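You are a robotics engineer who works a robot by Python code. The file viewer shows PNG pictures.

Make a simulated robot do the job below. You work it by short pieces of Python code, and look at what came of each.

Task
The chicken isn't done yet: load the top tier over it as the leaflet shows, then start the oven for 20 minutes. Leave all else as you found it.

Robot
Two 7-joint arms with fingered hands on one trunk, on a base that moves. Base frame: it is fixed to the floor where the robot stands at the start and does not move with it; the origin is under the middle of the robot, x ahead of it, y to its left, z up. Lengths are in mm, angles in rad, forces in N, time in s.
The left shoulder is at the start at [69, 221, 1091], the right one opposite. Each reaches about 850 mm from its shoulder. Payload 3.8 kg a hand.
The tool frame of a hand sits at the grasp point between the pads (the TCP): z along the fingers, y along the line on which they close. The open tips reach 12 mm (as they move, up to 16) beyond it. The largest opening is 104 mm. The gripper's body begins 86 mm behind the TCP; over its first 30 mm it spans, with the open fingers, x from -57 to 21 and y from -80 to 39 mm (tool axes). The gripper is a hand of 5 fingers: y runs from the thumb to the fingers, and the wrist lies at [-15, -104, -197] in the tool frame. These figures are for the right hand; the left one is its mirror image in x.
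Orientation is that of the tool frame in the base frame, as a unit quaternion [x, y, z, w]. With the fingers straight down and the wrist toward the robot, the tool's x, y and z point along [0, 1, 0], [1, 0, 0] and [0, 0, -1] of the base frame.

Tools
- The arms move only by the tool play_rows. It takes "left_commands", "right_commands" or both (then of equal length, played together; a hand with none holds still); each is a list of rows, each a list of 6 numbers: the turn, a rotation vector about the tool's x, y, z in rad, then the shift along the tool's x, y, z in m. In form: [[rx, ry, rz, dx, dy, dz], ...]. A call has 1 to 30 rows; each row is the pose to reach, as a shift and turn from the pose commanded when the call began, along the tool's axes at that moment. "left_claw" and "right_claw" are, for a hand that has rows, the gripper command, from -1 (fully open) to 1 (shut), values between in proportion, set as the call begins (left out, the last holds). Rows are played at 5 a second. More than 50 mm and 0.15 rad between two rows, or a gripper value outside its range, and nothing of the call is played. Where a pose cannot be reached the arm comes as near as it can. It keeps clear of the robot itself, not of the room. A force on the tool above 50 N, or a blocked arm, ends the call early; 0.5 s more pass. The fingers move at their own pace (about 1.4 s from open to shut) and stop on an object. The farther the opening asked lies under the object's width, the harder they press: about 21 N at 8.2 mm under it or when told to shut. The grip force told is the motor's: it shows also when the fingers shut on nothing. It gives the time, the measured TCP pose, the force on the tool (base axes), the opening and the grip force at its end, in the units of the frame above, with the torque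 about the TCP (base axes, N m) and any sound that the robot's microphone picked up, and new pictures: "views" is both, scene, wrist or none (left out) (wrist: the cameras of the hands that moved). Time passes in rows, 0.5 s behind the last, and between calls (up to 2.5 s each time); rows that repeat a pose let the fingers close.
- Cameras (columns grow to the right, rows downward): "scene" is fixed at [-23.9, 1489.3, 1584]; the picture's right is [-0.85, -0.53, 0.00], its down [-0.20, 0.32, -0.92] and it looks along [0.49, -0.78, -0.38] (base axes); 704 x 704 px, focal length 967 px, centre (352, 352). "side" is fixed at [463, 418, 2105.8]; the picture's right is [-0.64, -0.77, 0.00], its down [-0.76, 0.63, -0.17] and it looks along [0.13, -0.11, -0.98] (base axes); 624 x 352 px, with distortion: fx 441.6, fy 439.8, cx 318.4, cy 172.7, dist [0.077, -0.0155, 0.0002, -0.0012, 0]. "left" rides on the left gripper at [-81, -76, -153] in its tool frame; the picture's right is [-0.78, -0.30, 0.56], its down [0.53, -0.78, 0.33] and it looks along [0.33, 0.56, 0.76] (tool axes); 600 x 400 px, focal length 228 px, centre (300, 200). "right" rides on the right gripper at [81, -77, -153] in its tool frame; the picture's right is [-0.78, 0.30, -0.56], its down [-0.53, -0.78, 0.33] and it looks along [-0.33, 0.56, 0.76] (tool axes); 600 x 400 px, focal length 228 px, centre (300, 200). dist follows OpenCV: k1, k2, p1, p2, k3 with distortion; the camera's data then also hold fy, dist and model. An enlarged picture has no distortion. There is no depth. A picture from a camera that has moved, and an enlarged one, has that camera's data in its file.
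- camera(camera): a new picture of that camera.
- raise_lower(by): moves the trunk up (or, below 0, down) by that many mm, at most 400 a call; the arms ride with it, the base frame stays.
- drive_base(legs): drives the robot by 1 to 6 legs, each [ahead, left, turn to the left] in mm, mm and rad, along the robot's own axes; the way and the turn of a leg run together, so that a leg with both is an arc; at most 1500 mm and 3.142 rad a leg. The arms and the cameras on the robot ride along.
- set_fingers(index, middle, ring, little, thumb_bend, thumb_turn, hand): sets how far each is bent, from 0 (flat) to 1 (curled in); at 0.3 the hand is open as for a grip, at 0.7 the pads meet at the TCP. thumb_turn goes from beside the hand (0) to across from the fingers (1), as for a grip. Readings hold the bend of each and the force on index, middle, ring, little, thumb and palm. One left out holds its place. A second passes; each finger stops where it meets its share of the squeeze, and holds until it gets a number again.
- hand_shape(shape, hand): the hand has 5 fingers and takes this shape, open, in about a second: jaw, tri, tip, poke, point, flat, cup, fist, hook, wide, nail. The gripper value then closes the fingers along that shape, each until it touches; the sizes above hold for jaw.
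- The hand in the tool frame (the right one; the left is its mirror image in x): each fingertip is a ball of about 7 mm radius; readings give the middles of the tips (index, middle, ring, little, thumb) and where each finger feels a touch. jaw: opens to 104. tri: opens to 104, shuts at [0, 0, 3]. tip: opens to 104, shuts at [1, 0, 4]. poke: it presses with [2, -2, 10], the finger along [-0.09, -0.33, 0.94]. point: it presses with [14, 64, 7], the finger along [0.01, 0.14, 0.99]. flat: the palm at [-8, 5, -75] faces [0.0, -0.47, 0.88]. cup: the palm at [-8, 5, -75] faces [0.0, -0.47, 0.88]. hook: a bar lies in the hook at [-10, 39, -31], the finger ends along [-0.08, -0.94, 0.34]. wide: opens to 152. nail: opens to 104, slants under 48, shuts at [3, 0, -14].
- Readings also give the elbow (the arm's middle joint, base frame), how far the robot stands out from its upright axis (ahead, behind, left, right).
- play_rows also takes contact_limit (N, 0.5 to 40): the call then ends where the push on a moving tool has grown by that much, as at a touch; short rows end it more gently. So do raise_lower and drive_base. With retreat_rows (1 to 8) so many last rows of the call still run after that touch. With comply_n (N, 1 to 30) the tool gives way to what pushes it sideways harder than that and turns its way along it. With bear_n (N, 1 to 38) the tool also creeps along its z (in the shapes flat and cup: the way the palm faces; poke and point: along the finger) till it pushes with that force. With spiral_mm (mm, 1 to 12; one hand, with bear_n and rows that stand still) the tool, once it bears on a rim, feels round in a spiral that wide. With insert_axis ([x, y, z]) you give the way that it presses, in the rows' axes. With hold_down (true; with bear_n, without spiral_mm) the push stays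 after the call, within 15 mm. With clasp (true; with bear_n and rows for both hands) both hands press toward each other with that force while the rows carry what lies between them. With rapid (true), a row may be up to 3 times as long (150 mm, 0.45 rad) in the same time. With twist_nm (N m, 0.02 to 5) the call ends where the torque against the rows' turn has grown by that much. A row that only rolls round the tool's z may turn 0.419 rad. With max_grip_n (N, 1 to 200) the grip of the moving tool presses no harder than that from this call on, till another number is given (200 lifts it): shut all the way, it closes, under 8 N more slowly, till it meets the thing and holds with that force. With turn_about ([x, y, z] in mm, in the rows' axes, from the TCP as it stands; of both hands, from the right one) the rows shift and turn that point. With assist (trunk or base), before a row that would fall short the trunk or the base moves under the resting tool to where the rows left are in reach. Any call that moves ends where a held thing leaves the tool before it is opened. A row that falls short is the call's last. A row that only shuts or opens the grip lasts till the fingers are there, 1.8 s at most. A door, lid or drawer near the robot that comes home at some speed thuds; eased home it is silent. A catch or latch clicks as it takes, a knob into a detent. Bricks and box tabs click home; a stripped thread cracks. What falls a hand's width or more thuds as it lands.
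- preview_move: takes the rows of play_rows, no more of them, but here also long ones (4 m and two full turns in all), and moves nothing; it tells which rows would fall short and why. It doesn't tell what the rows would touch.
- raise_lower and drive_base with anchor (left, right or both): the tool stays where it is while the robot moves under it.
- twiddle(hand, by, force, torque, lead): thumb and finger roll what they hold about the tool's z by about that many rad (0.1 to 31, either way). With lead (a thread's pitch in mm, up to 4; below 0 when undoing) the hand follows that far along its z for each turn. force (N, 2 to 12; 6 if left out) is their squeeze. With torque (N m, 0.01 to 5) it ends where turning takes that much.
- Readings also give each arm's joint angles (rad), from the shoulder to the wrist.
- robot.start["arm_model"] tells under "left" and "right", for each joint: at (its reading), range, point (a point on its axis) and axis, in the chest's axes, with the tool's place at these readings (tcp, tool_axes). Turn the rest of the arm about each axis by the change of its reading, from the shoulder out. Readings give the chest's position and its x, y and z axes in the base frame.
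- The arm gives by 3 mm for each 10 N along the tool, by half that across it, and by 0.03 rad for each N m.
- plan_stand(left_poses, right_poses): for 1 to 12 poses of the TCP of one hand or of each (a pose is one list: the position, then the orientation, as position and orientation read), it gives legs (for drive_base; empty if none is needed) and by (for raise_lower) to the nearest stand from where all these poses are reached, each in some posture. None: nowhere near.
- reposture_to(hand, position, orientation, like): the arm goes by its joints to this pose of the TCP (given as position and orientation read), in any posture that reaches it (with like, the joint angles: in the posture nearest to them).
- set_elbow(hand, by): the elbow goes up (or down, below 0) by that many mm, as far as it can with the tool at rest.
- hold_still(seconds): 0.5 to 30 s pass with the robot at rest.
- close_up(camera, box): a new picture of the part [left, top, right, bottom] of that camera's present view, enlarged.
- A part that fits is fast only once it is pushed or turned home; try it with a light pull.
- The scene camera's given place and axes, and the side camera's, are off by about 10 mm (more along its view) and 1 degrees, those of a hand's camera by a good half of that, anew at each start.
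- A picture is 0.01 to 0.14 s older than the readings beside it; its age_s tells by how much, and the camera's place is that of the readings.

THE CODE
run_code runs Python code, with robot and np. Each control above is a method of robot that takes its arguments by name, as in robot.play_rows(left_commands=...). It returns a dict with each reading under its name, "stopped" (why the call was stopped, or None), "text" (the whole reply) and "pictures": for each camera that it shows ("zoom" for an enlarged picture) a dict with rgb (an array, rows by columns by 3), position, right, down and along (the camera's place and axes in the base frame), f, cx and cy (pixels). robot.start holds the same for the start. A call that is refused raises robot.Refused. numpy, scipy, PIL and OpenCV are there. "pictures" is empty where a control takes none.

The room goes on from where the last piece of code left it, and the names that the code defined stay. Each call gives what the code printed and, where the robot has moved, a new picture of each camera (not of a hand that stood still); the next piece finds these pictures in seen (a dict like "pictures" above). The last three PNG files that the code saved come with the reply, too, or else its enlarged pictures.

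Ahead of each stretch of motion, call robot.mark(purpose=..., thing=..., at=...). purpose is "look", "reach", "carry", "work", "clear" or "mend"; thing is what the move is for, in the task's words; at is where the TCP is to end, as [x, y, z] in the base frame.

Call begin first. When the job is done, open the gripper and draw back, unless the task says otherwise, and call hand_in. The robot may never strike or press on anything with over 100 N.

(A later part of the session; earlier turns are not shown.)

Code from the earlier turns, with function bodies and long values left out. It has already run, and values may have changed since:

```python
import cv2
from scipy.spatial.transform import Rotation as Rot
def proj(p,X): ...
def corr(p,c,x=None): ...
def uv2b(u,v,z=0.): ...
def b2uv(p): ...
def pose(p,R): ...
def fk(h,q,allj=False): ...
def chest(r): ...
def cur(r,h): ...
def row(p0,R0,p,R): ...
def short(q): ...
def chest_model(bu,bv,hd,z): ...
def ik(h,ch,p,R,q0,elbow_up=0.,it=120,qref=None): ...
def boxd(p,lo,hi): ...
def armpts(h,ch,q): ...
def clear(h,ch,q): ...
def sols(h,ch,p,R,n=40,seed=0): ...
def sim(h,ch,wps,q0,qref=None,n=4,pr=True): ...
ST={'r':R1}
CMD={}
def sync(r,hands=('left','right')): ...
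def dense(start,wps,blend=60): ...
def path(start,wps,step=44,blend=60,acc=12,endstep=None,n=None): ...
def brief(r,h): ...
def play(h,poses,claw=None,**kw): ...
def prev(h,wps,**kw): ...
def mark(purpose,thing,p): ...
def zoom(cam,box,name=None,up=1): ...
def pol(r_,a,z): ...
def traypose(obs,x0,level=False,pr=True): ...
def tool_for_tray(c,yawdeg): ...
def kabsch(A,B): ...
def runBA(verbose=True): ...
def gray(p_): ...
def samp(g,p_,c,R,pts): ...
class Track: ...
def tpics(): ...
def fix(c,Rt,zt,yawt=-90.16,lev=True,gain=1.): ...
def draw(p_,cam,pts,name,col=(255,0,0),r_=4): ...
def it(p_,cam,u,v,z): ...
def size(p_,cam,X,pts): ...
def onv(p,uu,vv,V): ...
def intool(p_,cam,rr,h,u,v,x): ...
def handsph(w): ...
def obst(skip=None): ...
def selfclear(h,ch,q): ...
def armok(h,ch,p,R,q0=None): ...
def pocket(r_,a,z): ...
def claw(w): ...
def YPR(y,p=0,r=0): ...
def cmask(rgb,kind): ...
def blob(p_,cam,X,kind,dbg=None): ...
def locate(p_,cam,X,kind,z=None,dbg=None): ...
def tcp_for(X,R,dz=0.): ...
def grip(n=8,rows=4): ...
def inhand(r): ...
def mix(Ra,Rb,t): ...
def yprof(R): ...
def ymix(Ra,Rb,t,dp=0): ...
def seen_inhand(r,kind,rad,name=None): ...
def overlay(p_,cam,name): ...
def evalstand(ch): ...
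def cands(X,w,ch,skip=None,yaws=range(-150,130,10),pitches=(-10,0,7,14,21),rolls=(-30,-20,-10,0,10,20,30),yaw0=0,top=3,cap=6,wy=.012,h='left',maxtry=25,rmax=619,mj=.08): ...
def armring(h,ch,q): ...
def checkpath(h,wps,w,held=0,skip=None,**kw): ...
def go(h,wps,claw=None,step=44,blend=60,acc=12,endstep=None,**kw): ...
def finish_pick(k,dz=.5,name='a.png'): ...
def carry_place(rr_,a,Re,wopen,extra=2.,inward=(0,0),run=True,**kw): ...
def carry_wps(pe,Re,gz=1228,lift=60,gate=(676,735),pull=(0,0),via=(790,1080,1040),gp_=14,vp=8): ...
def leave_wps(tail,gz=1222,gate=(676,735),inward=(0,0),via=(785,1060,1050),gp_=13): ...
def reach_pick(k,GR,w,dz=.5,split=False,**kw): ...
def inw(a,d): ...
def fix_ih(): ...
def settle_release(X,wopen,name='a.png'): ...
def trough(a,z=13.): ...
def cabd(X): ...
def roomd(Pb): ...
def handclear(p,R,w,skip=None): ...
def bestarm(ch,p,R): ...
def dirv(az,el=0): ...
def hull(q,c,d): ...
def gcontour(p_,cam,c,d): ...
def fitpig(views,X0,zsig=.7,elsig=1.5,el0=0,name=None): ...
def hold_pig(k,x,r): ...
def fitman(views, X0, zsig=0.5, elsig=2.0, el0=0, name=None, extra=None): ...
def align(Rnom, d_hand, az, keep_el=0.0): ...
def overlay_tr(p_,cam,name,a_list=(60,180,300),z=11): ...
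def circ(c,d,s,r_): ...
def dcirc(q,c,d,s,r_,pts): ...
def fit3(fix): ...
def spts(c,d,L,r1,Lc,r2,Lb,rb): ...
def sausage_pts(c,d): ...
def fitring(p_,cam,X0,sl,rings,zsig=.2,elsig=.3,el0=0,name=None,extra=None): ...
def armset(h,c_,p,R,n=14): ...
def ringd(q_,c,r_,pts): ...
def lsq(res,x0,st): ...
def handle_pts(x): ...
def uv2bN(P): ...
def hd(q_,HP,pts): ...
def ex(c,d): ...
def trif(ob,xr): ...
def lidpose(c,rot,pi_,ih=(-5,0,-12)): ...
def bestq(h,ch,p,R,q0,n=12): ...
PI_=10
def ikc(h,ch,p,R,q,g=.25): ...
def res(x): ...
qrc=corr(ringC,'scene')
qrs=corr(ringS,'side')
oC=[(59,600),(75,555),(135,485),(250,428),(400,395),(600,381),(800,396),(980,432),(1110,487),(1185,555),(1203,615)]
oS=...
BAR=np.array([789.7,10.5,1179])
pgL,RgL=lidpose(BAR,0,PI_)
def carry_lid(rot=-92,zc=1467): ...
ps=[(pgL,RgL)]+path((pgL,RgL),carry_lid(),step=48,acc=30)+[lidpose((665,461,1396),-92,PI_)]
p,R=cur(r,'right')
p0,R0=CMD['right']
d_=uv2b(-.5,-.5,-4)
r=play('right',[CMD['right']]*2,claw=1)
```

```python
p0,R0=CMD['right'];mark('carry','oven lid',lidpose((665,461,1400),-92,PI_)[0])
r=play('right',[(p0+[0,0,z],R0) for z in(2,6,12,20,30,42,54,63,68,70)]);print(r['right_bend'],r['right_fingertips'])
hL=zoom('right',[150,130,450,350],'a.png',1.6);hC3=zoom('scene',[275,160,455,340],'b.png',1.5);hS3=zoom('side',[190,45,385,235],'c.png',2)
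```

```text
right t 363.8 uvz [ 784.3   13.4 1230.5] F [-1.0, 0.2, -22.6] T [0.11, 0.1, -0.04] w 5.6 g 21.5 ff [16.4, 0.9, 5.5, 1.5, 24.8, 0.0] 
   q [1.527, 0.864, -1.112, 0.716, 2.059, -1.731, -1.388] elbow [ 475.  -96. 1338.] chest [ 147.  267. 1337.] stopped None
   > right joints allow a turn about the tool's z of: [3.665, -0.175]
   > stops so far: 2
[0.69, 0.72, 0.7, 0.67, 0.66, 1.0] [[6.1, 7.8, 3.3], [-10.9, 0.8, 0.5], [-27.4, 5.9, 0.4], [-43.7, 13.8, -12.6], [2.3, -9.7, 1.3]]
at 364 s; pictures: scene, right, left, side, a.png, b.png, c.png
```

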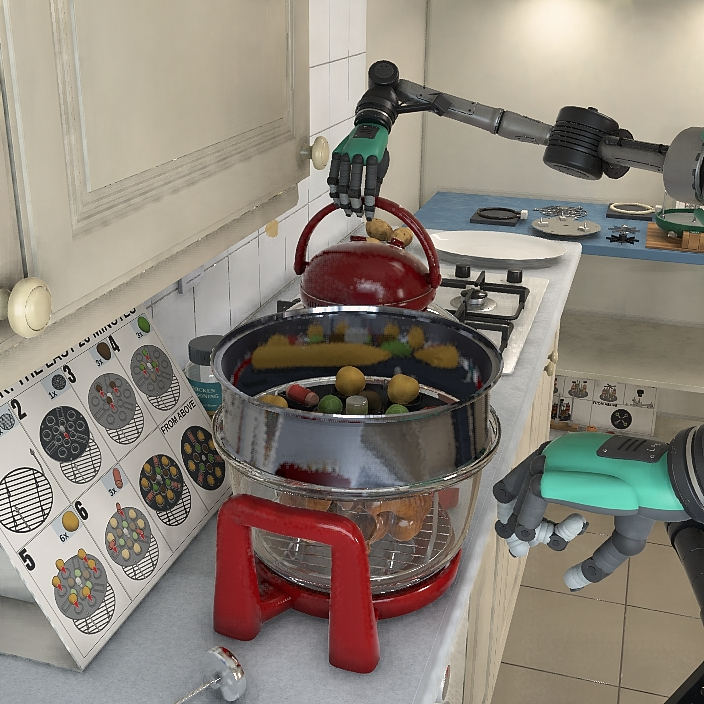

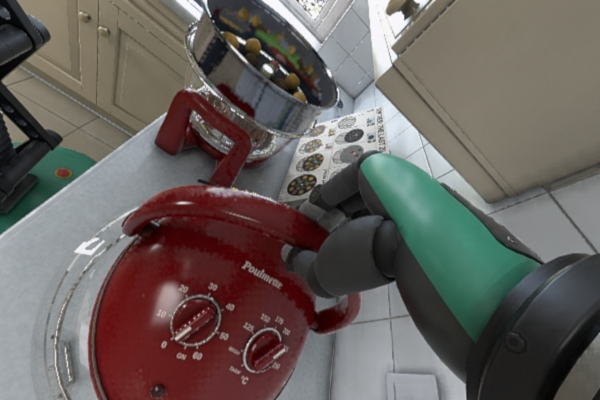

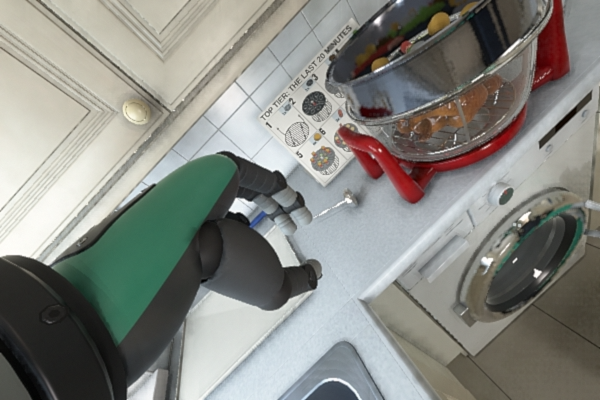

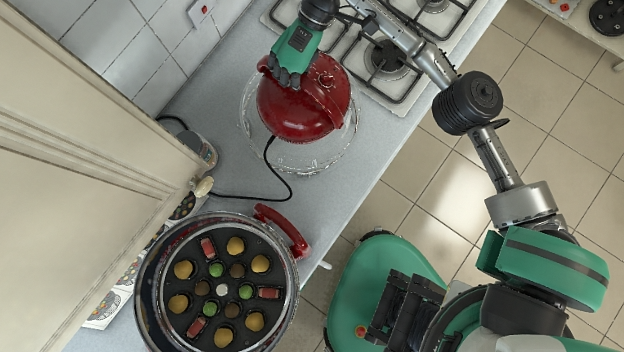

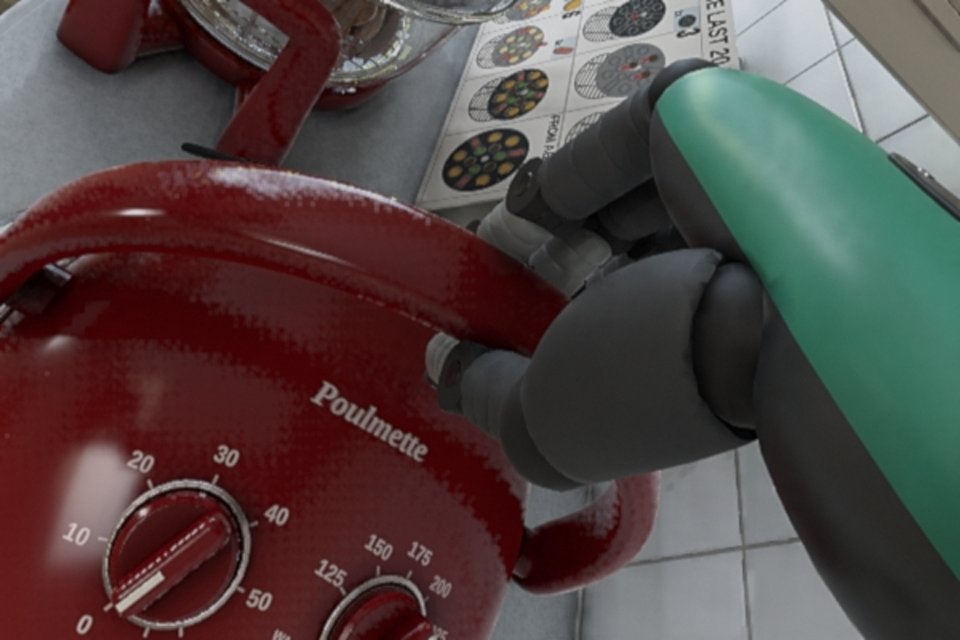

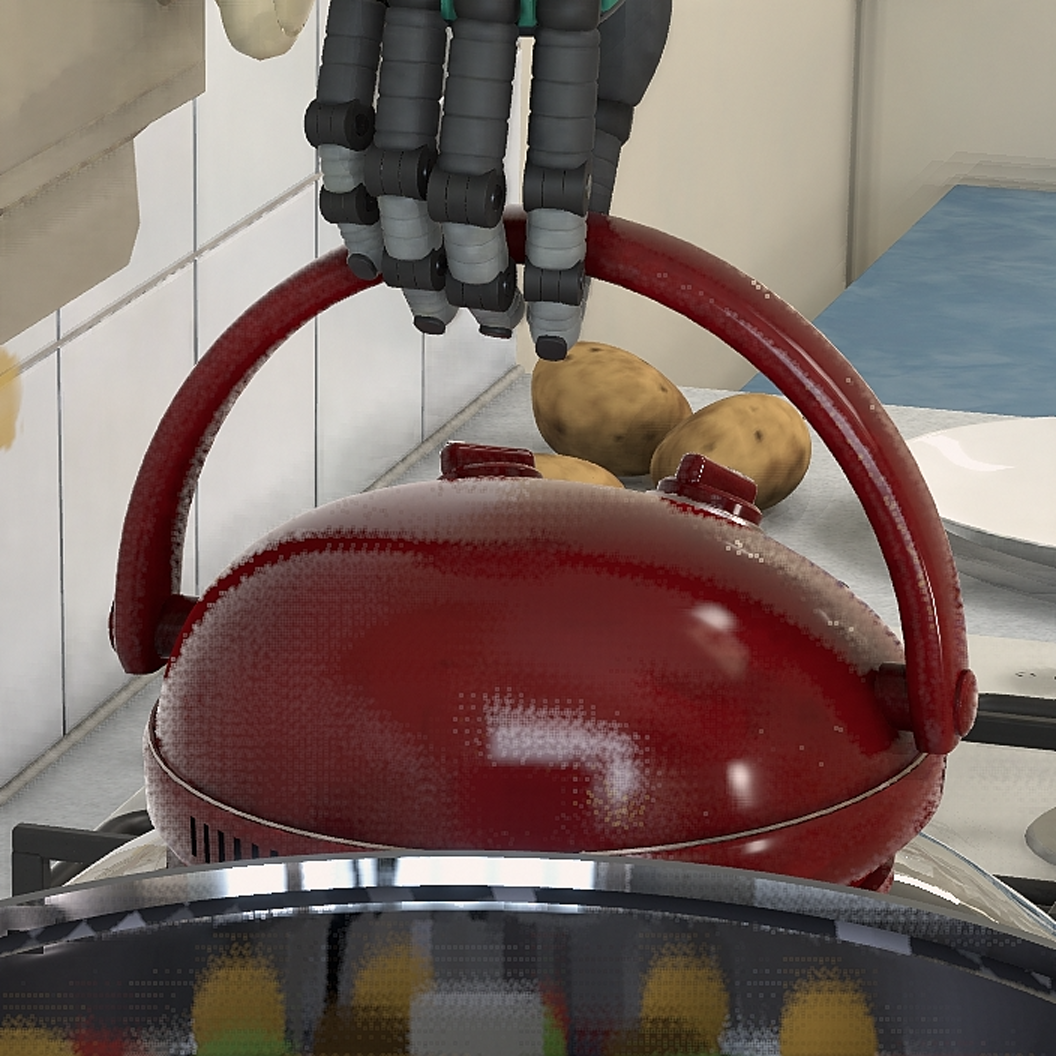

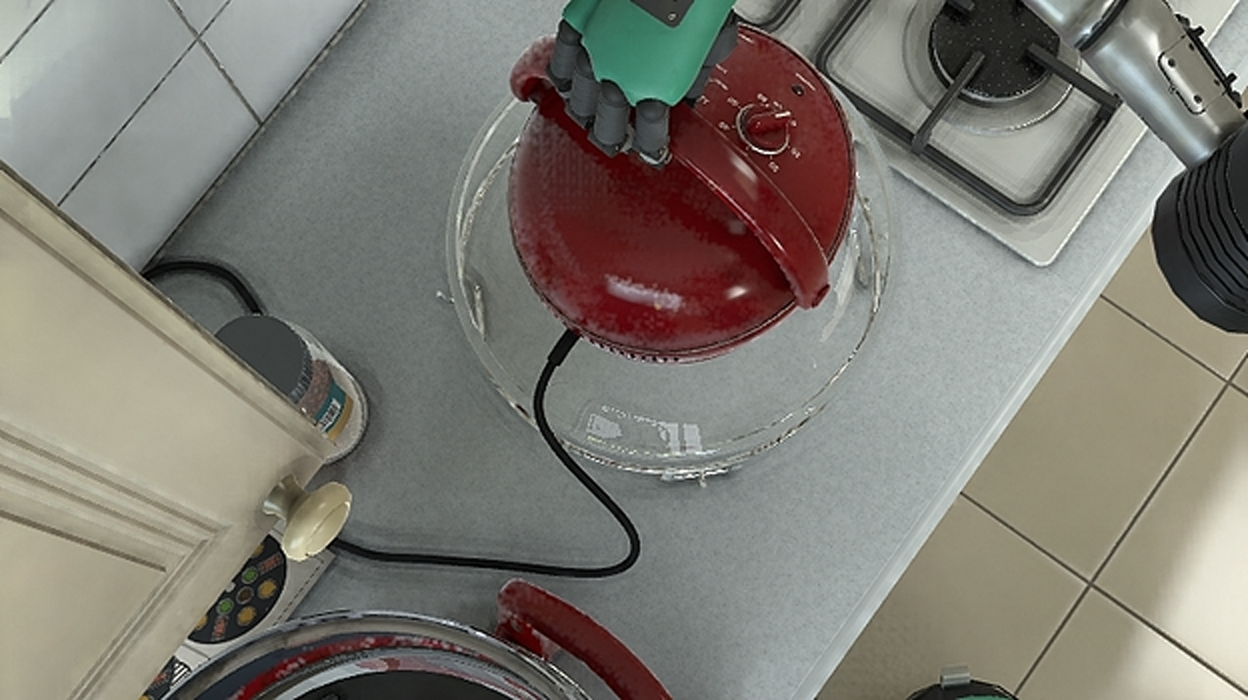

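```python
IH=(-6,-1,-18);LP=lambda c,rot: lidpose(c,rot,PI_,IH)
zc=1468;ROT=-92
Wc=[(*LP((775,15,1320),-10),60),(*LP((715,60,1425),-48),80),(*LP((635,250,zc),-86),110),(*LP((652,461,zc),ROT),30),(*LP((662,461,1440),ROT),)]
def lidsph(rot):
    S=[];t=np.radians(np.arange(0,360,15))
    for r_,z,rad in((157,-217,5),(130,-205,6),(100,-160,8),(92,-120,8),(60,-92,8),(85,-255,12)): S+=[[r_*np.cos(a),r_*np.sin(a),z,rad] for a in t]
    for a in np.radians(np.arange(0,181,12)): S.append([115*np.cos(a),0,-119+119*np.sin(a),15])
    S+=[[0,r_,-170,6] for r_ in(110,130)]
    S=np.array(S,float);S[:,:3]=S[:,:3]@Rot.from_euler('z',rot,degrees=True).as_matrix().T;return S
def lidclear(p,R):
    c=b2uv(p+R@np.array(IH));S=lidsph(yprof(R)[0]-90);X=S[:,:3]+c;d={k:float((v-S[:,3]).min()) for k,v in roomd(uv2bN(X)).items()}
    d['handleR']=float((boxd(X,[570,250,900],[760,305,1065])-S[:,3]).min());d['jar']=float((boxd(X,[915,205,900],[1000,285,1080])-S[:,3]).min());return d
ps=path(CMD['right'],Wc,step=40,acc=8,endstep=4);m={}
for i,(p_,R_) in enumerate(ps):
    for k,v in lidclear(p_,R_).items():
        if k not in m or v<m[k][0]: m[k]=(round(v),i)
print(len(ps),m);ok=checkpath('right',Wc,10,step=40,acc=8,endstep=4)
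```

```text
26 {'counter': (86, 0), 'cab': (21, 22), 'knobs': (21, 16), 'ring': (10, 13), 'handleR': (78, 2), 'jar': (72, 1)}
{'counter': (323, 0), 'cab': (81, 25), 'knobs': (98, 15), 'ring': (254, 15), 'items': (281, 25), 'handleL': (367, 25), 'sill': (860, 25), 'self': (80, 22), 'armcab': (57, 25), 'armring': (305, 25), 'ik': (0, 25)}
26 rows: every row is in reach
at 364 s; pictures: scene, side
```

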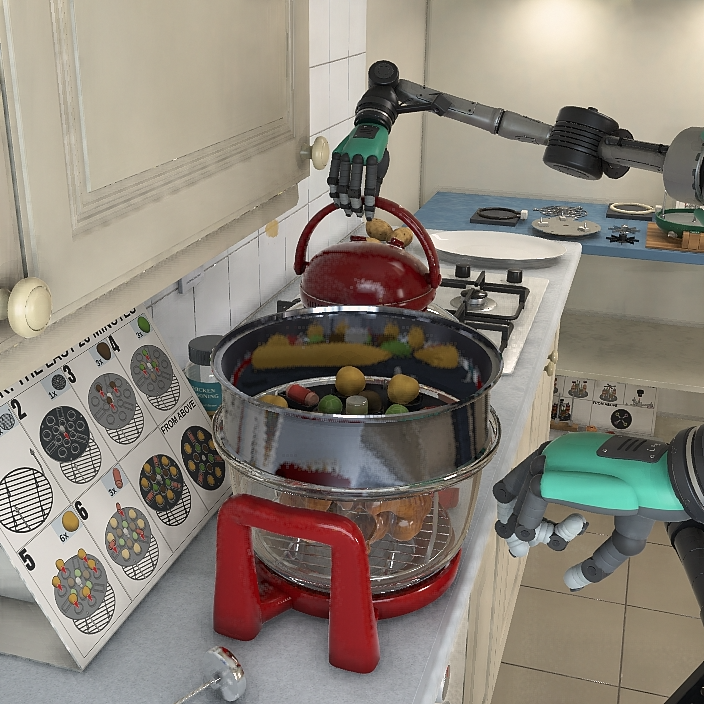

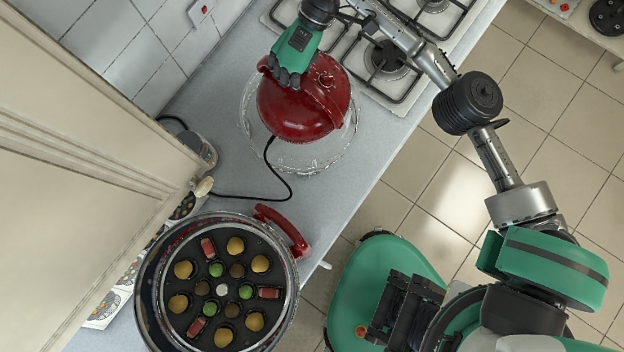

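```python
W1=[(*LP((772,18,1335),-14),70),(*LP((675,105,1462),-72),)]
ps=path(CMD['right'],W1,step=40,acc=8,endstep=6);m={}
for i,(p_,R_) in enumerate(ps):
    for k,v in lidclear(p_,R_).items():
        if k not in m or v<m[k][0]: m[k]=(round(v),i)
print(len(ps),m)
r=play('right',ps);print(r['right_bend'],r['right_fingertips'])
hL=zoom('right',[150,130,450,350],'a.png',1.6);hC3=zoom('scene',[190,60,560,430],'b.png',1.6);hS3=zoom('side',[150,45,400,260],'c.png',2)
```

```text
16 {'counter': (86, 0), 'cab': (73, 15), 'knobs': (103, 15), 'ring': (60, 10), 'handleR': (77, 2), 'jar': (72, 1)}
right t 367.6 uvz [ 676.2  114.7 1443.3] F [0.5, -0.1, -22.2] T [0.09, -0.07, 0.02] w 5.5 g 21.1 ff [16.3, 1.1, 4.9, 2.0, 24.8, 0.1] 
   q [1.991, 1.108, -1.171, 1.822, 1.468, -1.59, 0.595] elbow [ 414. -157. 1408.] chest [ 147.  267. 1333.] stopped None
   > right joints allow a turn about the tool's z of: [2.094, -1.745]
   > stops so far: 2
[0.69, 0.72, 0.7, 0.67, 0.66, 1.0] [[6.1, 7.8, 3.3], [-10.9, 0.8, 0.5], [-27.4, 5.8, 1.6], [-43.7, 13.8, -12.6], [2.3, -9.7, 1.3]]
at 368 s; pictures: scene, right, side, a.png, b.png, c.png
```

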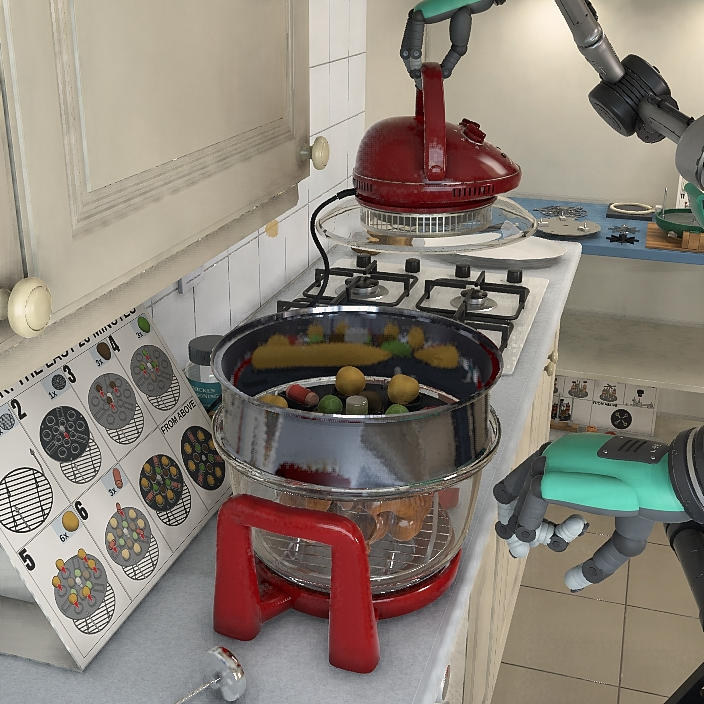

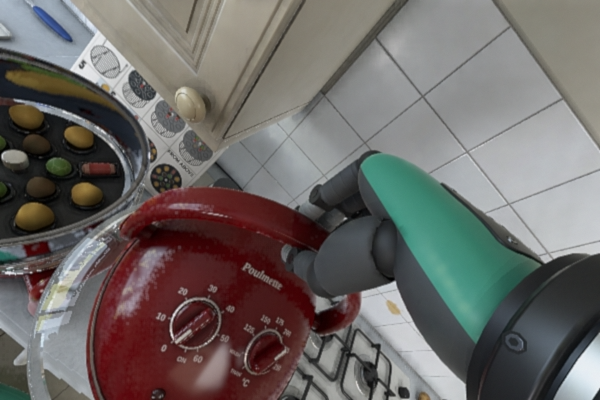

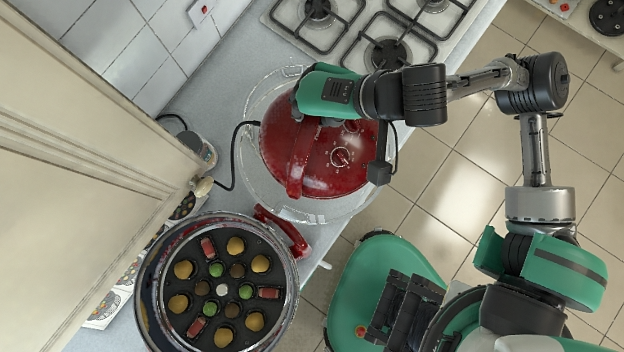

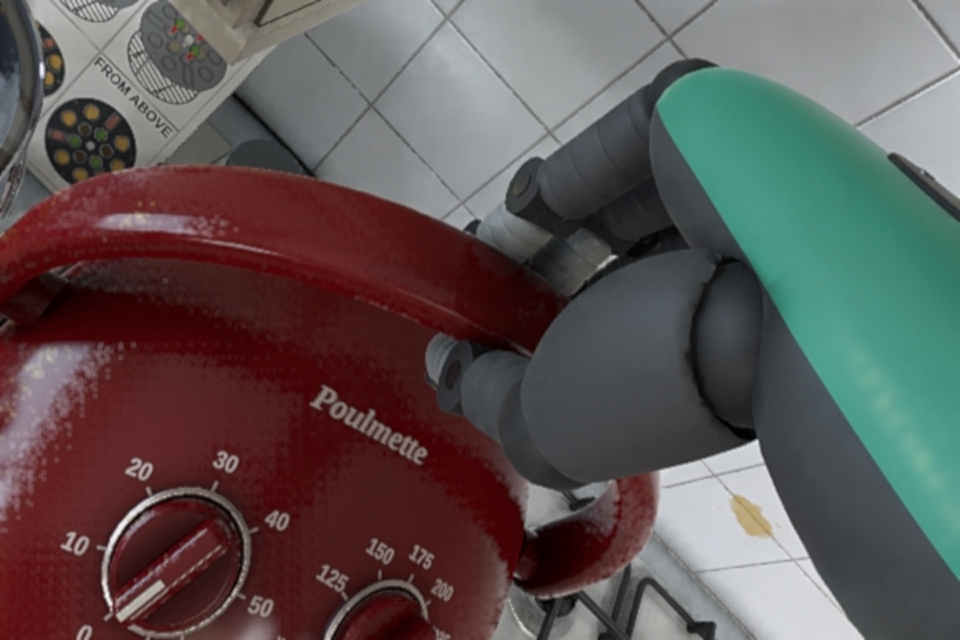

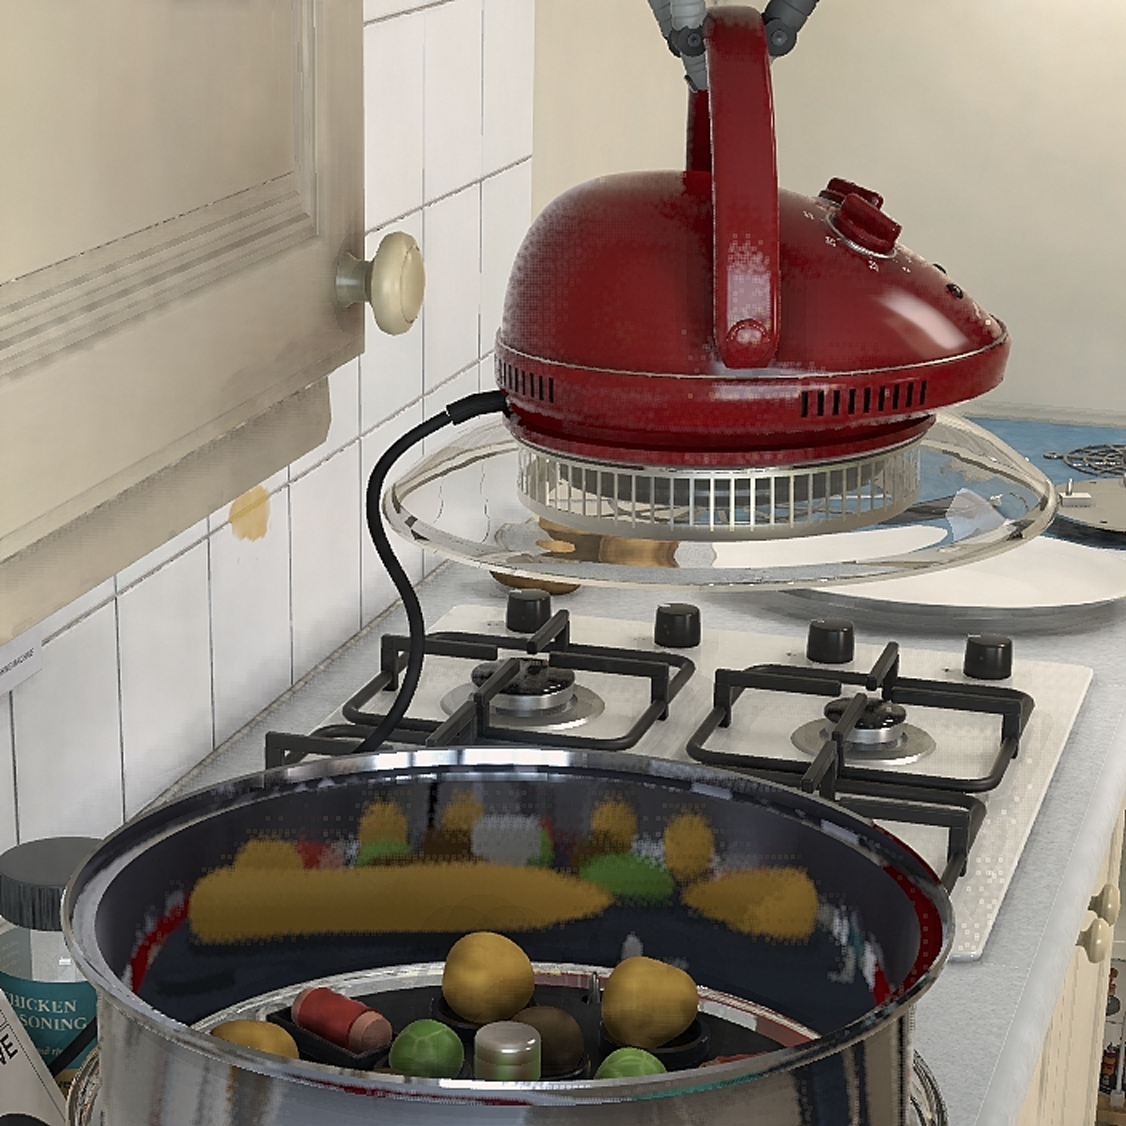

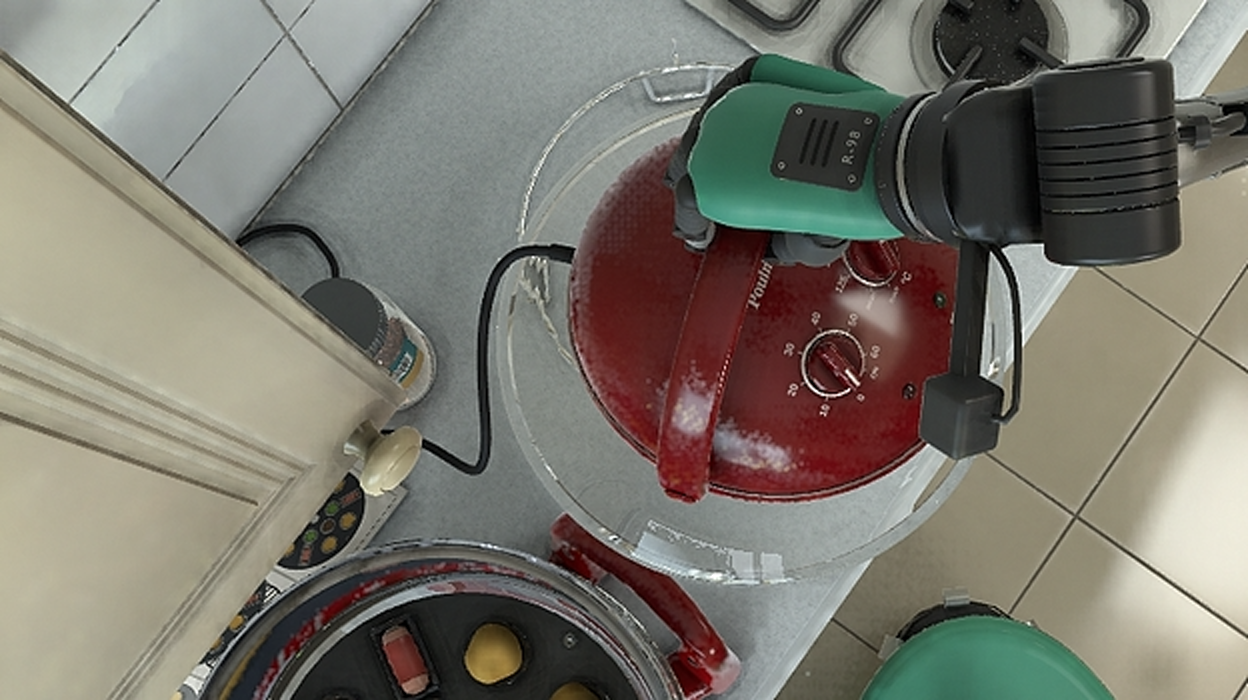

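```python
def circ3(c,tu,tv,r_):
    n=np.array([np.radians(tu),np.radians(tv),1.]);n/=np.linalg.norm(n);a=np.cross([0,1.,0],n);a/=np.linalg.norm(a);b=np.cross(n,a);t=np.radians(np.arange(0,360,1.5))
    return uv2bN(np.array(c)+r_*(np.cos(t)[:,None]*a+np.sin(t)[:,None]*b))
def ringd3(q_,x,pts):
    P=proj(q_,circ3(x[:3],x[4],x[5],x[3])).astype(np.float32);mm=np.linalg.norm(uv2b(*x[:3])-q_['position'])/q_['f']
    return [cv2.pointPolygonTest(P,(float(u),float(v)),True)*mm for u,v in pts]
zc1=zoom('scene',[305,150,545,280],'a.png',2);zs1=zoom('side',[230,60,400,235],'b.png',2)
```

```text
at 368 s; pictures: a.png, b.png
```

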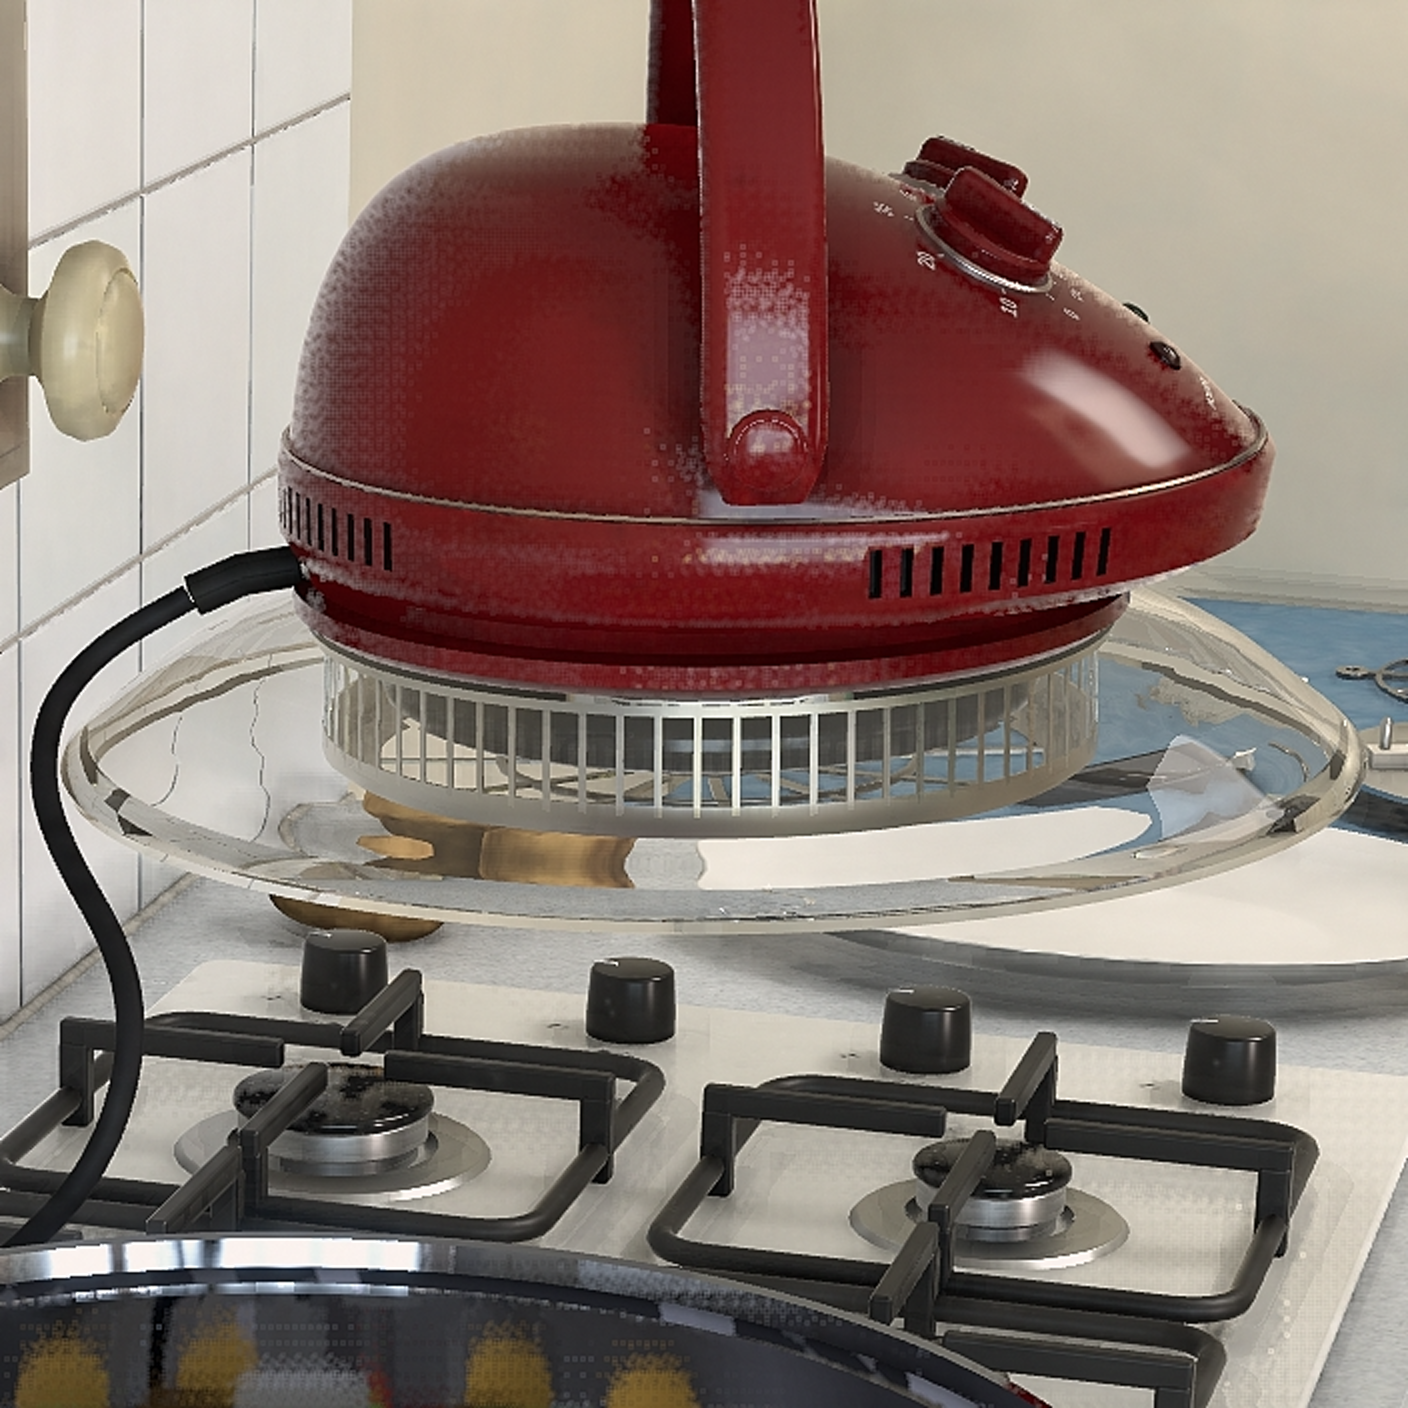

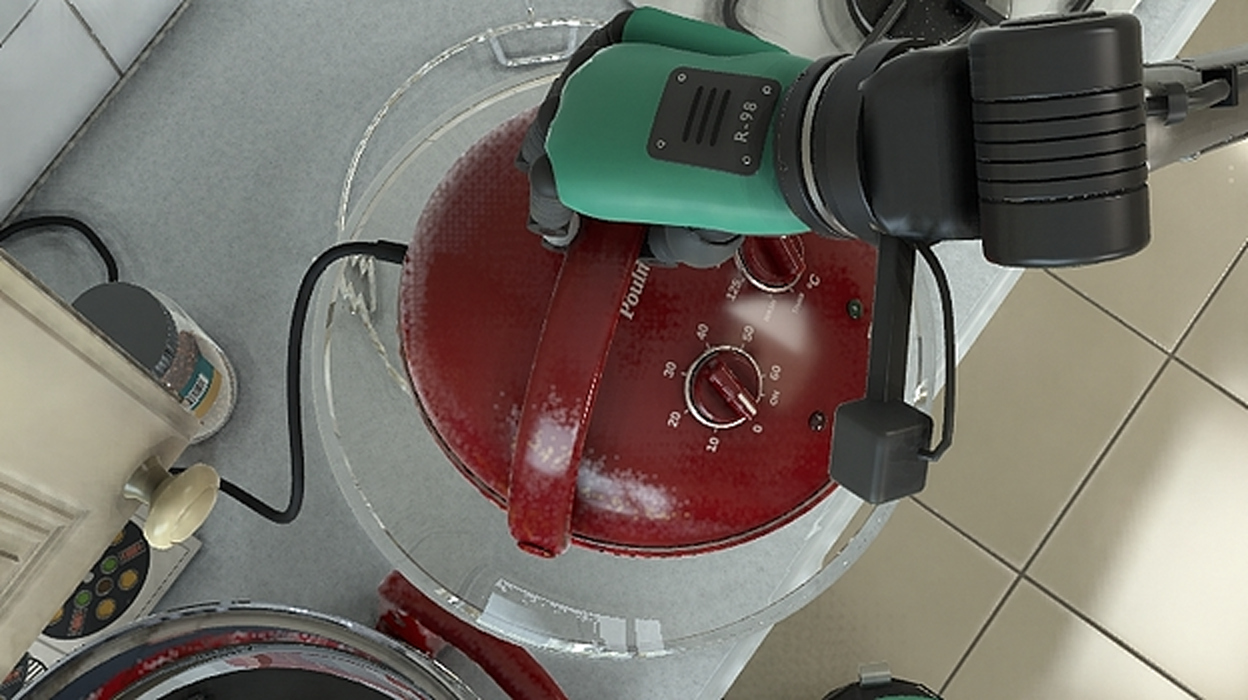

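```python
pc=[(61,765),(72,800),(110,835),(200,872),(320,902),(480,924),(680,934),(880,927),(1050,903),(1200,868),(1310,828),(1355,795),(1366,760)]
pS=[(545,66),(470,98),(400,152),(350,220),(313,320),(313,400),(335,480),(385,558),(470,624),(560,654),(640,658),(720,644),(800,608),(860,558),(898,510)]
qc1=corr(zc1,'scene');qs1=corr(zs1,'side');p,R=cur(ST['r'],'right')
s=lsq(lambda x:ringd3(qc1,x,pc)+ringd3(qs1,x,pS),[675,110,1245,158,0,0],[.3]*4+[.2]*2);print(s.x.round(1),np.round(s.fun,1));x=s.x
print('rim rel TCP',(x[:3]-b2uv(p)).round(1),'tool',(R.T@(uv2b(*x[:3])-p)).round(1),yprof(R))
s=lsq(lambda x:ringd3(qrc,x,oC)+ringd3(qrs,x,oS[:9]+[(1015,370),(1000,265)][:0]),[665,461,1182,163,0,0],[.3]*4+[.2]*2);print('ring',s.x.round(1),np.round(s.fun,1))
s=lsq(lambda x:ringd3(qrc,[*x[:4],0,0],oC)+[(x[1]-461.3)/.1],[665,461,1182,163],[.3]*4);print('ring scene only',s.x.round(1),np.round(s.fun,1))
zr=zoom('side',[125,200,310,352],'a.png',2.2)
```

```text
[ 669.3  110.  1247.2  157.5    2.1    0.4] [-0.6  0.5  0.3  0.5  0.  -0.4 -0.8 -0.9  0.2  0.8  0.1 -0.2  0.6  0.1  0.8  0.8  0.8 -1.1 -0.9 -1.  -0.8 -0.1  1.1  1.8  1.2 -0.1 -1.  -2.2]
rim rel TCP [  -6.9   -4.7 -196.1] tool [ -2.  -43.  191.5] [18.532 10.322 -0.096]
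ring [ 665.9  460.7 1180.1  163.2   -1.     1.1] [-1.3  0.5 -0.5 -0.8  0.3  0.9  1.3 -0.1 -1.1 -1.2 -0.6 -2.2 -2.9 -1.3 -0.2  2.1  2.2 -0.2  2.5  2.5]
ring scene only [ 666.4  461.3 1182.6  163.5] [-0.4  1.5 -0.4 -1.6 -1.  -0.3  0.9  0.6  0.6  0.5 -0.8  0. ]
at 368 s; pictures: a.png
```

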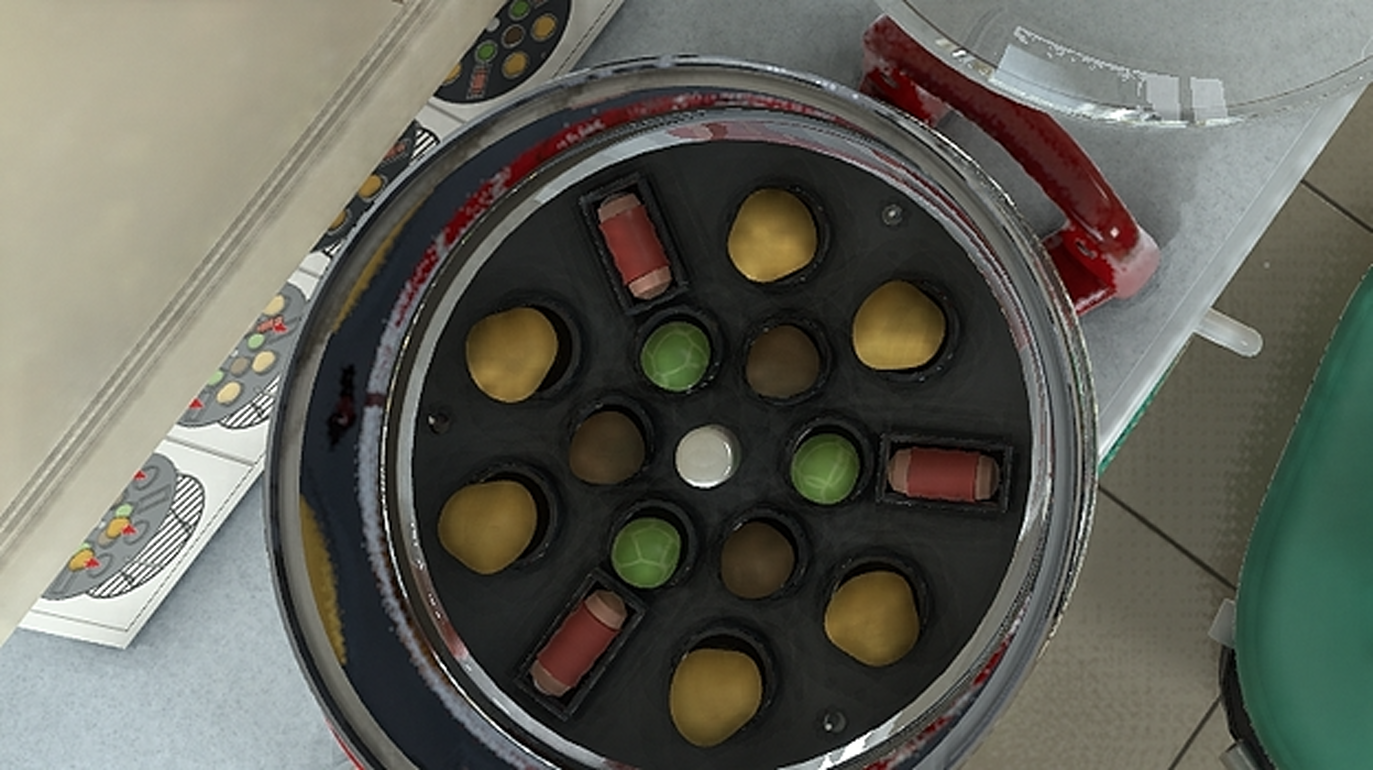

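```python
RIM=R.T@(uv2b(*x[:3])-p)
def rimpose(c,yaw,pi_=12.3,ro=0): R_=YPR(yaw,pi_,ro);return uv2b(*c)-R_@RIM,R_
W2=[(*rimpose((648,290,1224),4),90),(*rimpose((664,461,1220),-2),22),(*rimpose((665.8,461,1196),-2),)]
ps=path(CMD['right'],W2,step=36,acc=7,endstep=4);m={}
ok=checkpath('right',W2,10,step=36,acc=7,endstep=4)
if ok:
    r=play('right',ps);print(r['right_bend'],r['right_fingertips'])
    zc1=zoom('scene',[195,200,520,470],'a.png',2);zs1=zoom('side',[125,200,310,352],'b.png',2.2)
```

```text
{'counter': (474, 16), 'cab': (81, 15), 'knobs': (77, 7), 'ring': (227, 7), 'items': (250, 16), 'handleL': (341, 16), 'sill': (863, 14), 'self': (99, 14), 'armcab': (58, 14), 'armring': (290, 16), 'ik': (0, 16)}
17 rows: every row is in reach
right t 372.2 uvz [ 664.8  464.8 1388.6] F [-0.2, -0.8, -20.2] T [0.01, -0.23, -0.02] w 5.3 g 20.8 ff [16.5, 0.8, 3.2, 1.4, 25.6, 0.0] 
   q [2.026, 0.009, -1.442, 1.257, 1.086, -1.733, 1.377] elbow [ 481.  140. 1468.] chest [ 147.  268. 1339.] stopped None
   > right joints allow a turn about the tool's z of: [0.698, -2.094]
   > stops so far: 2
[0.68, 0.72, 0.71, 0.68, 0.66, 1.0] [[6.1, 7.8, 3.3], [-10.9, 0.8, 0.5], [-27.1, 5.1, 0.1], [-43.4, 12.5, -12.8], [3.3, -10.4, 1.3]]
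at 372 s; pictures: scene, right, side, a.png, b.png
```

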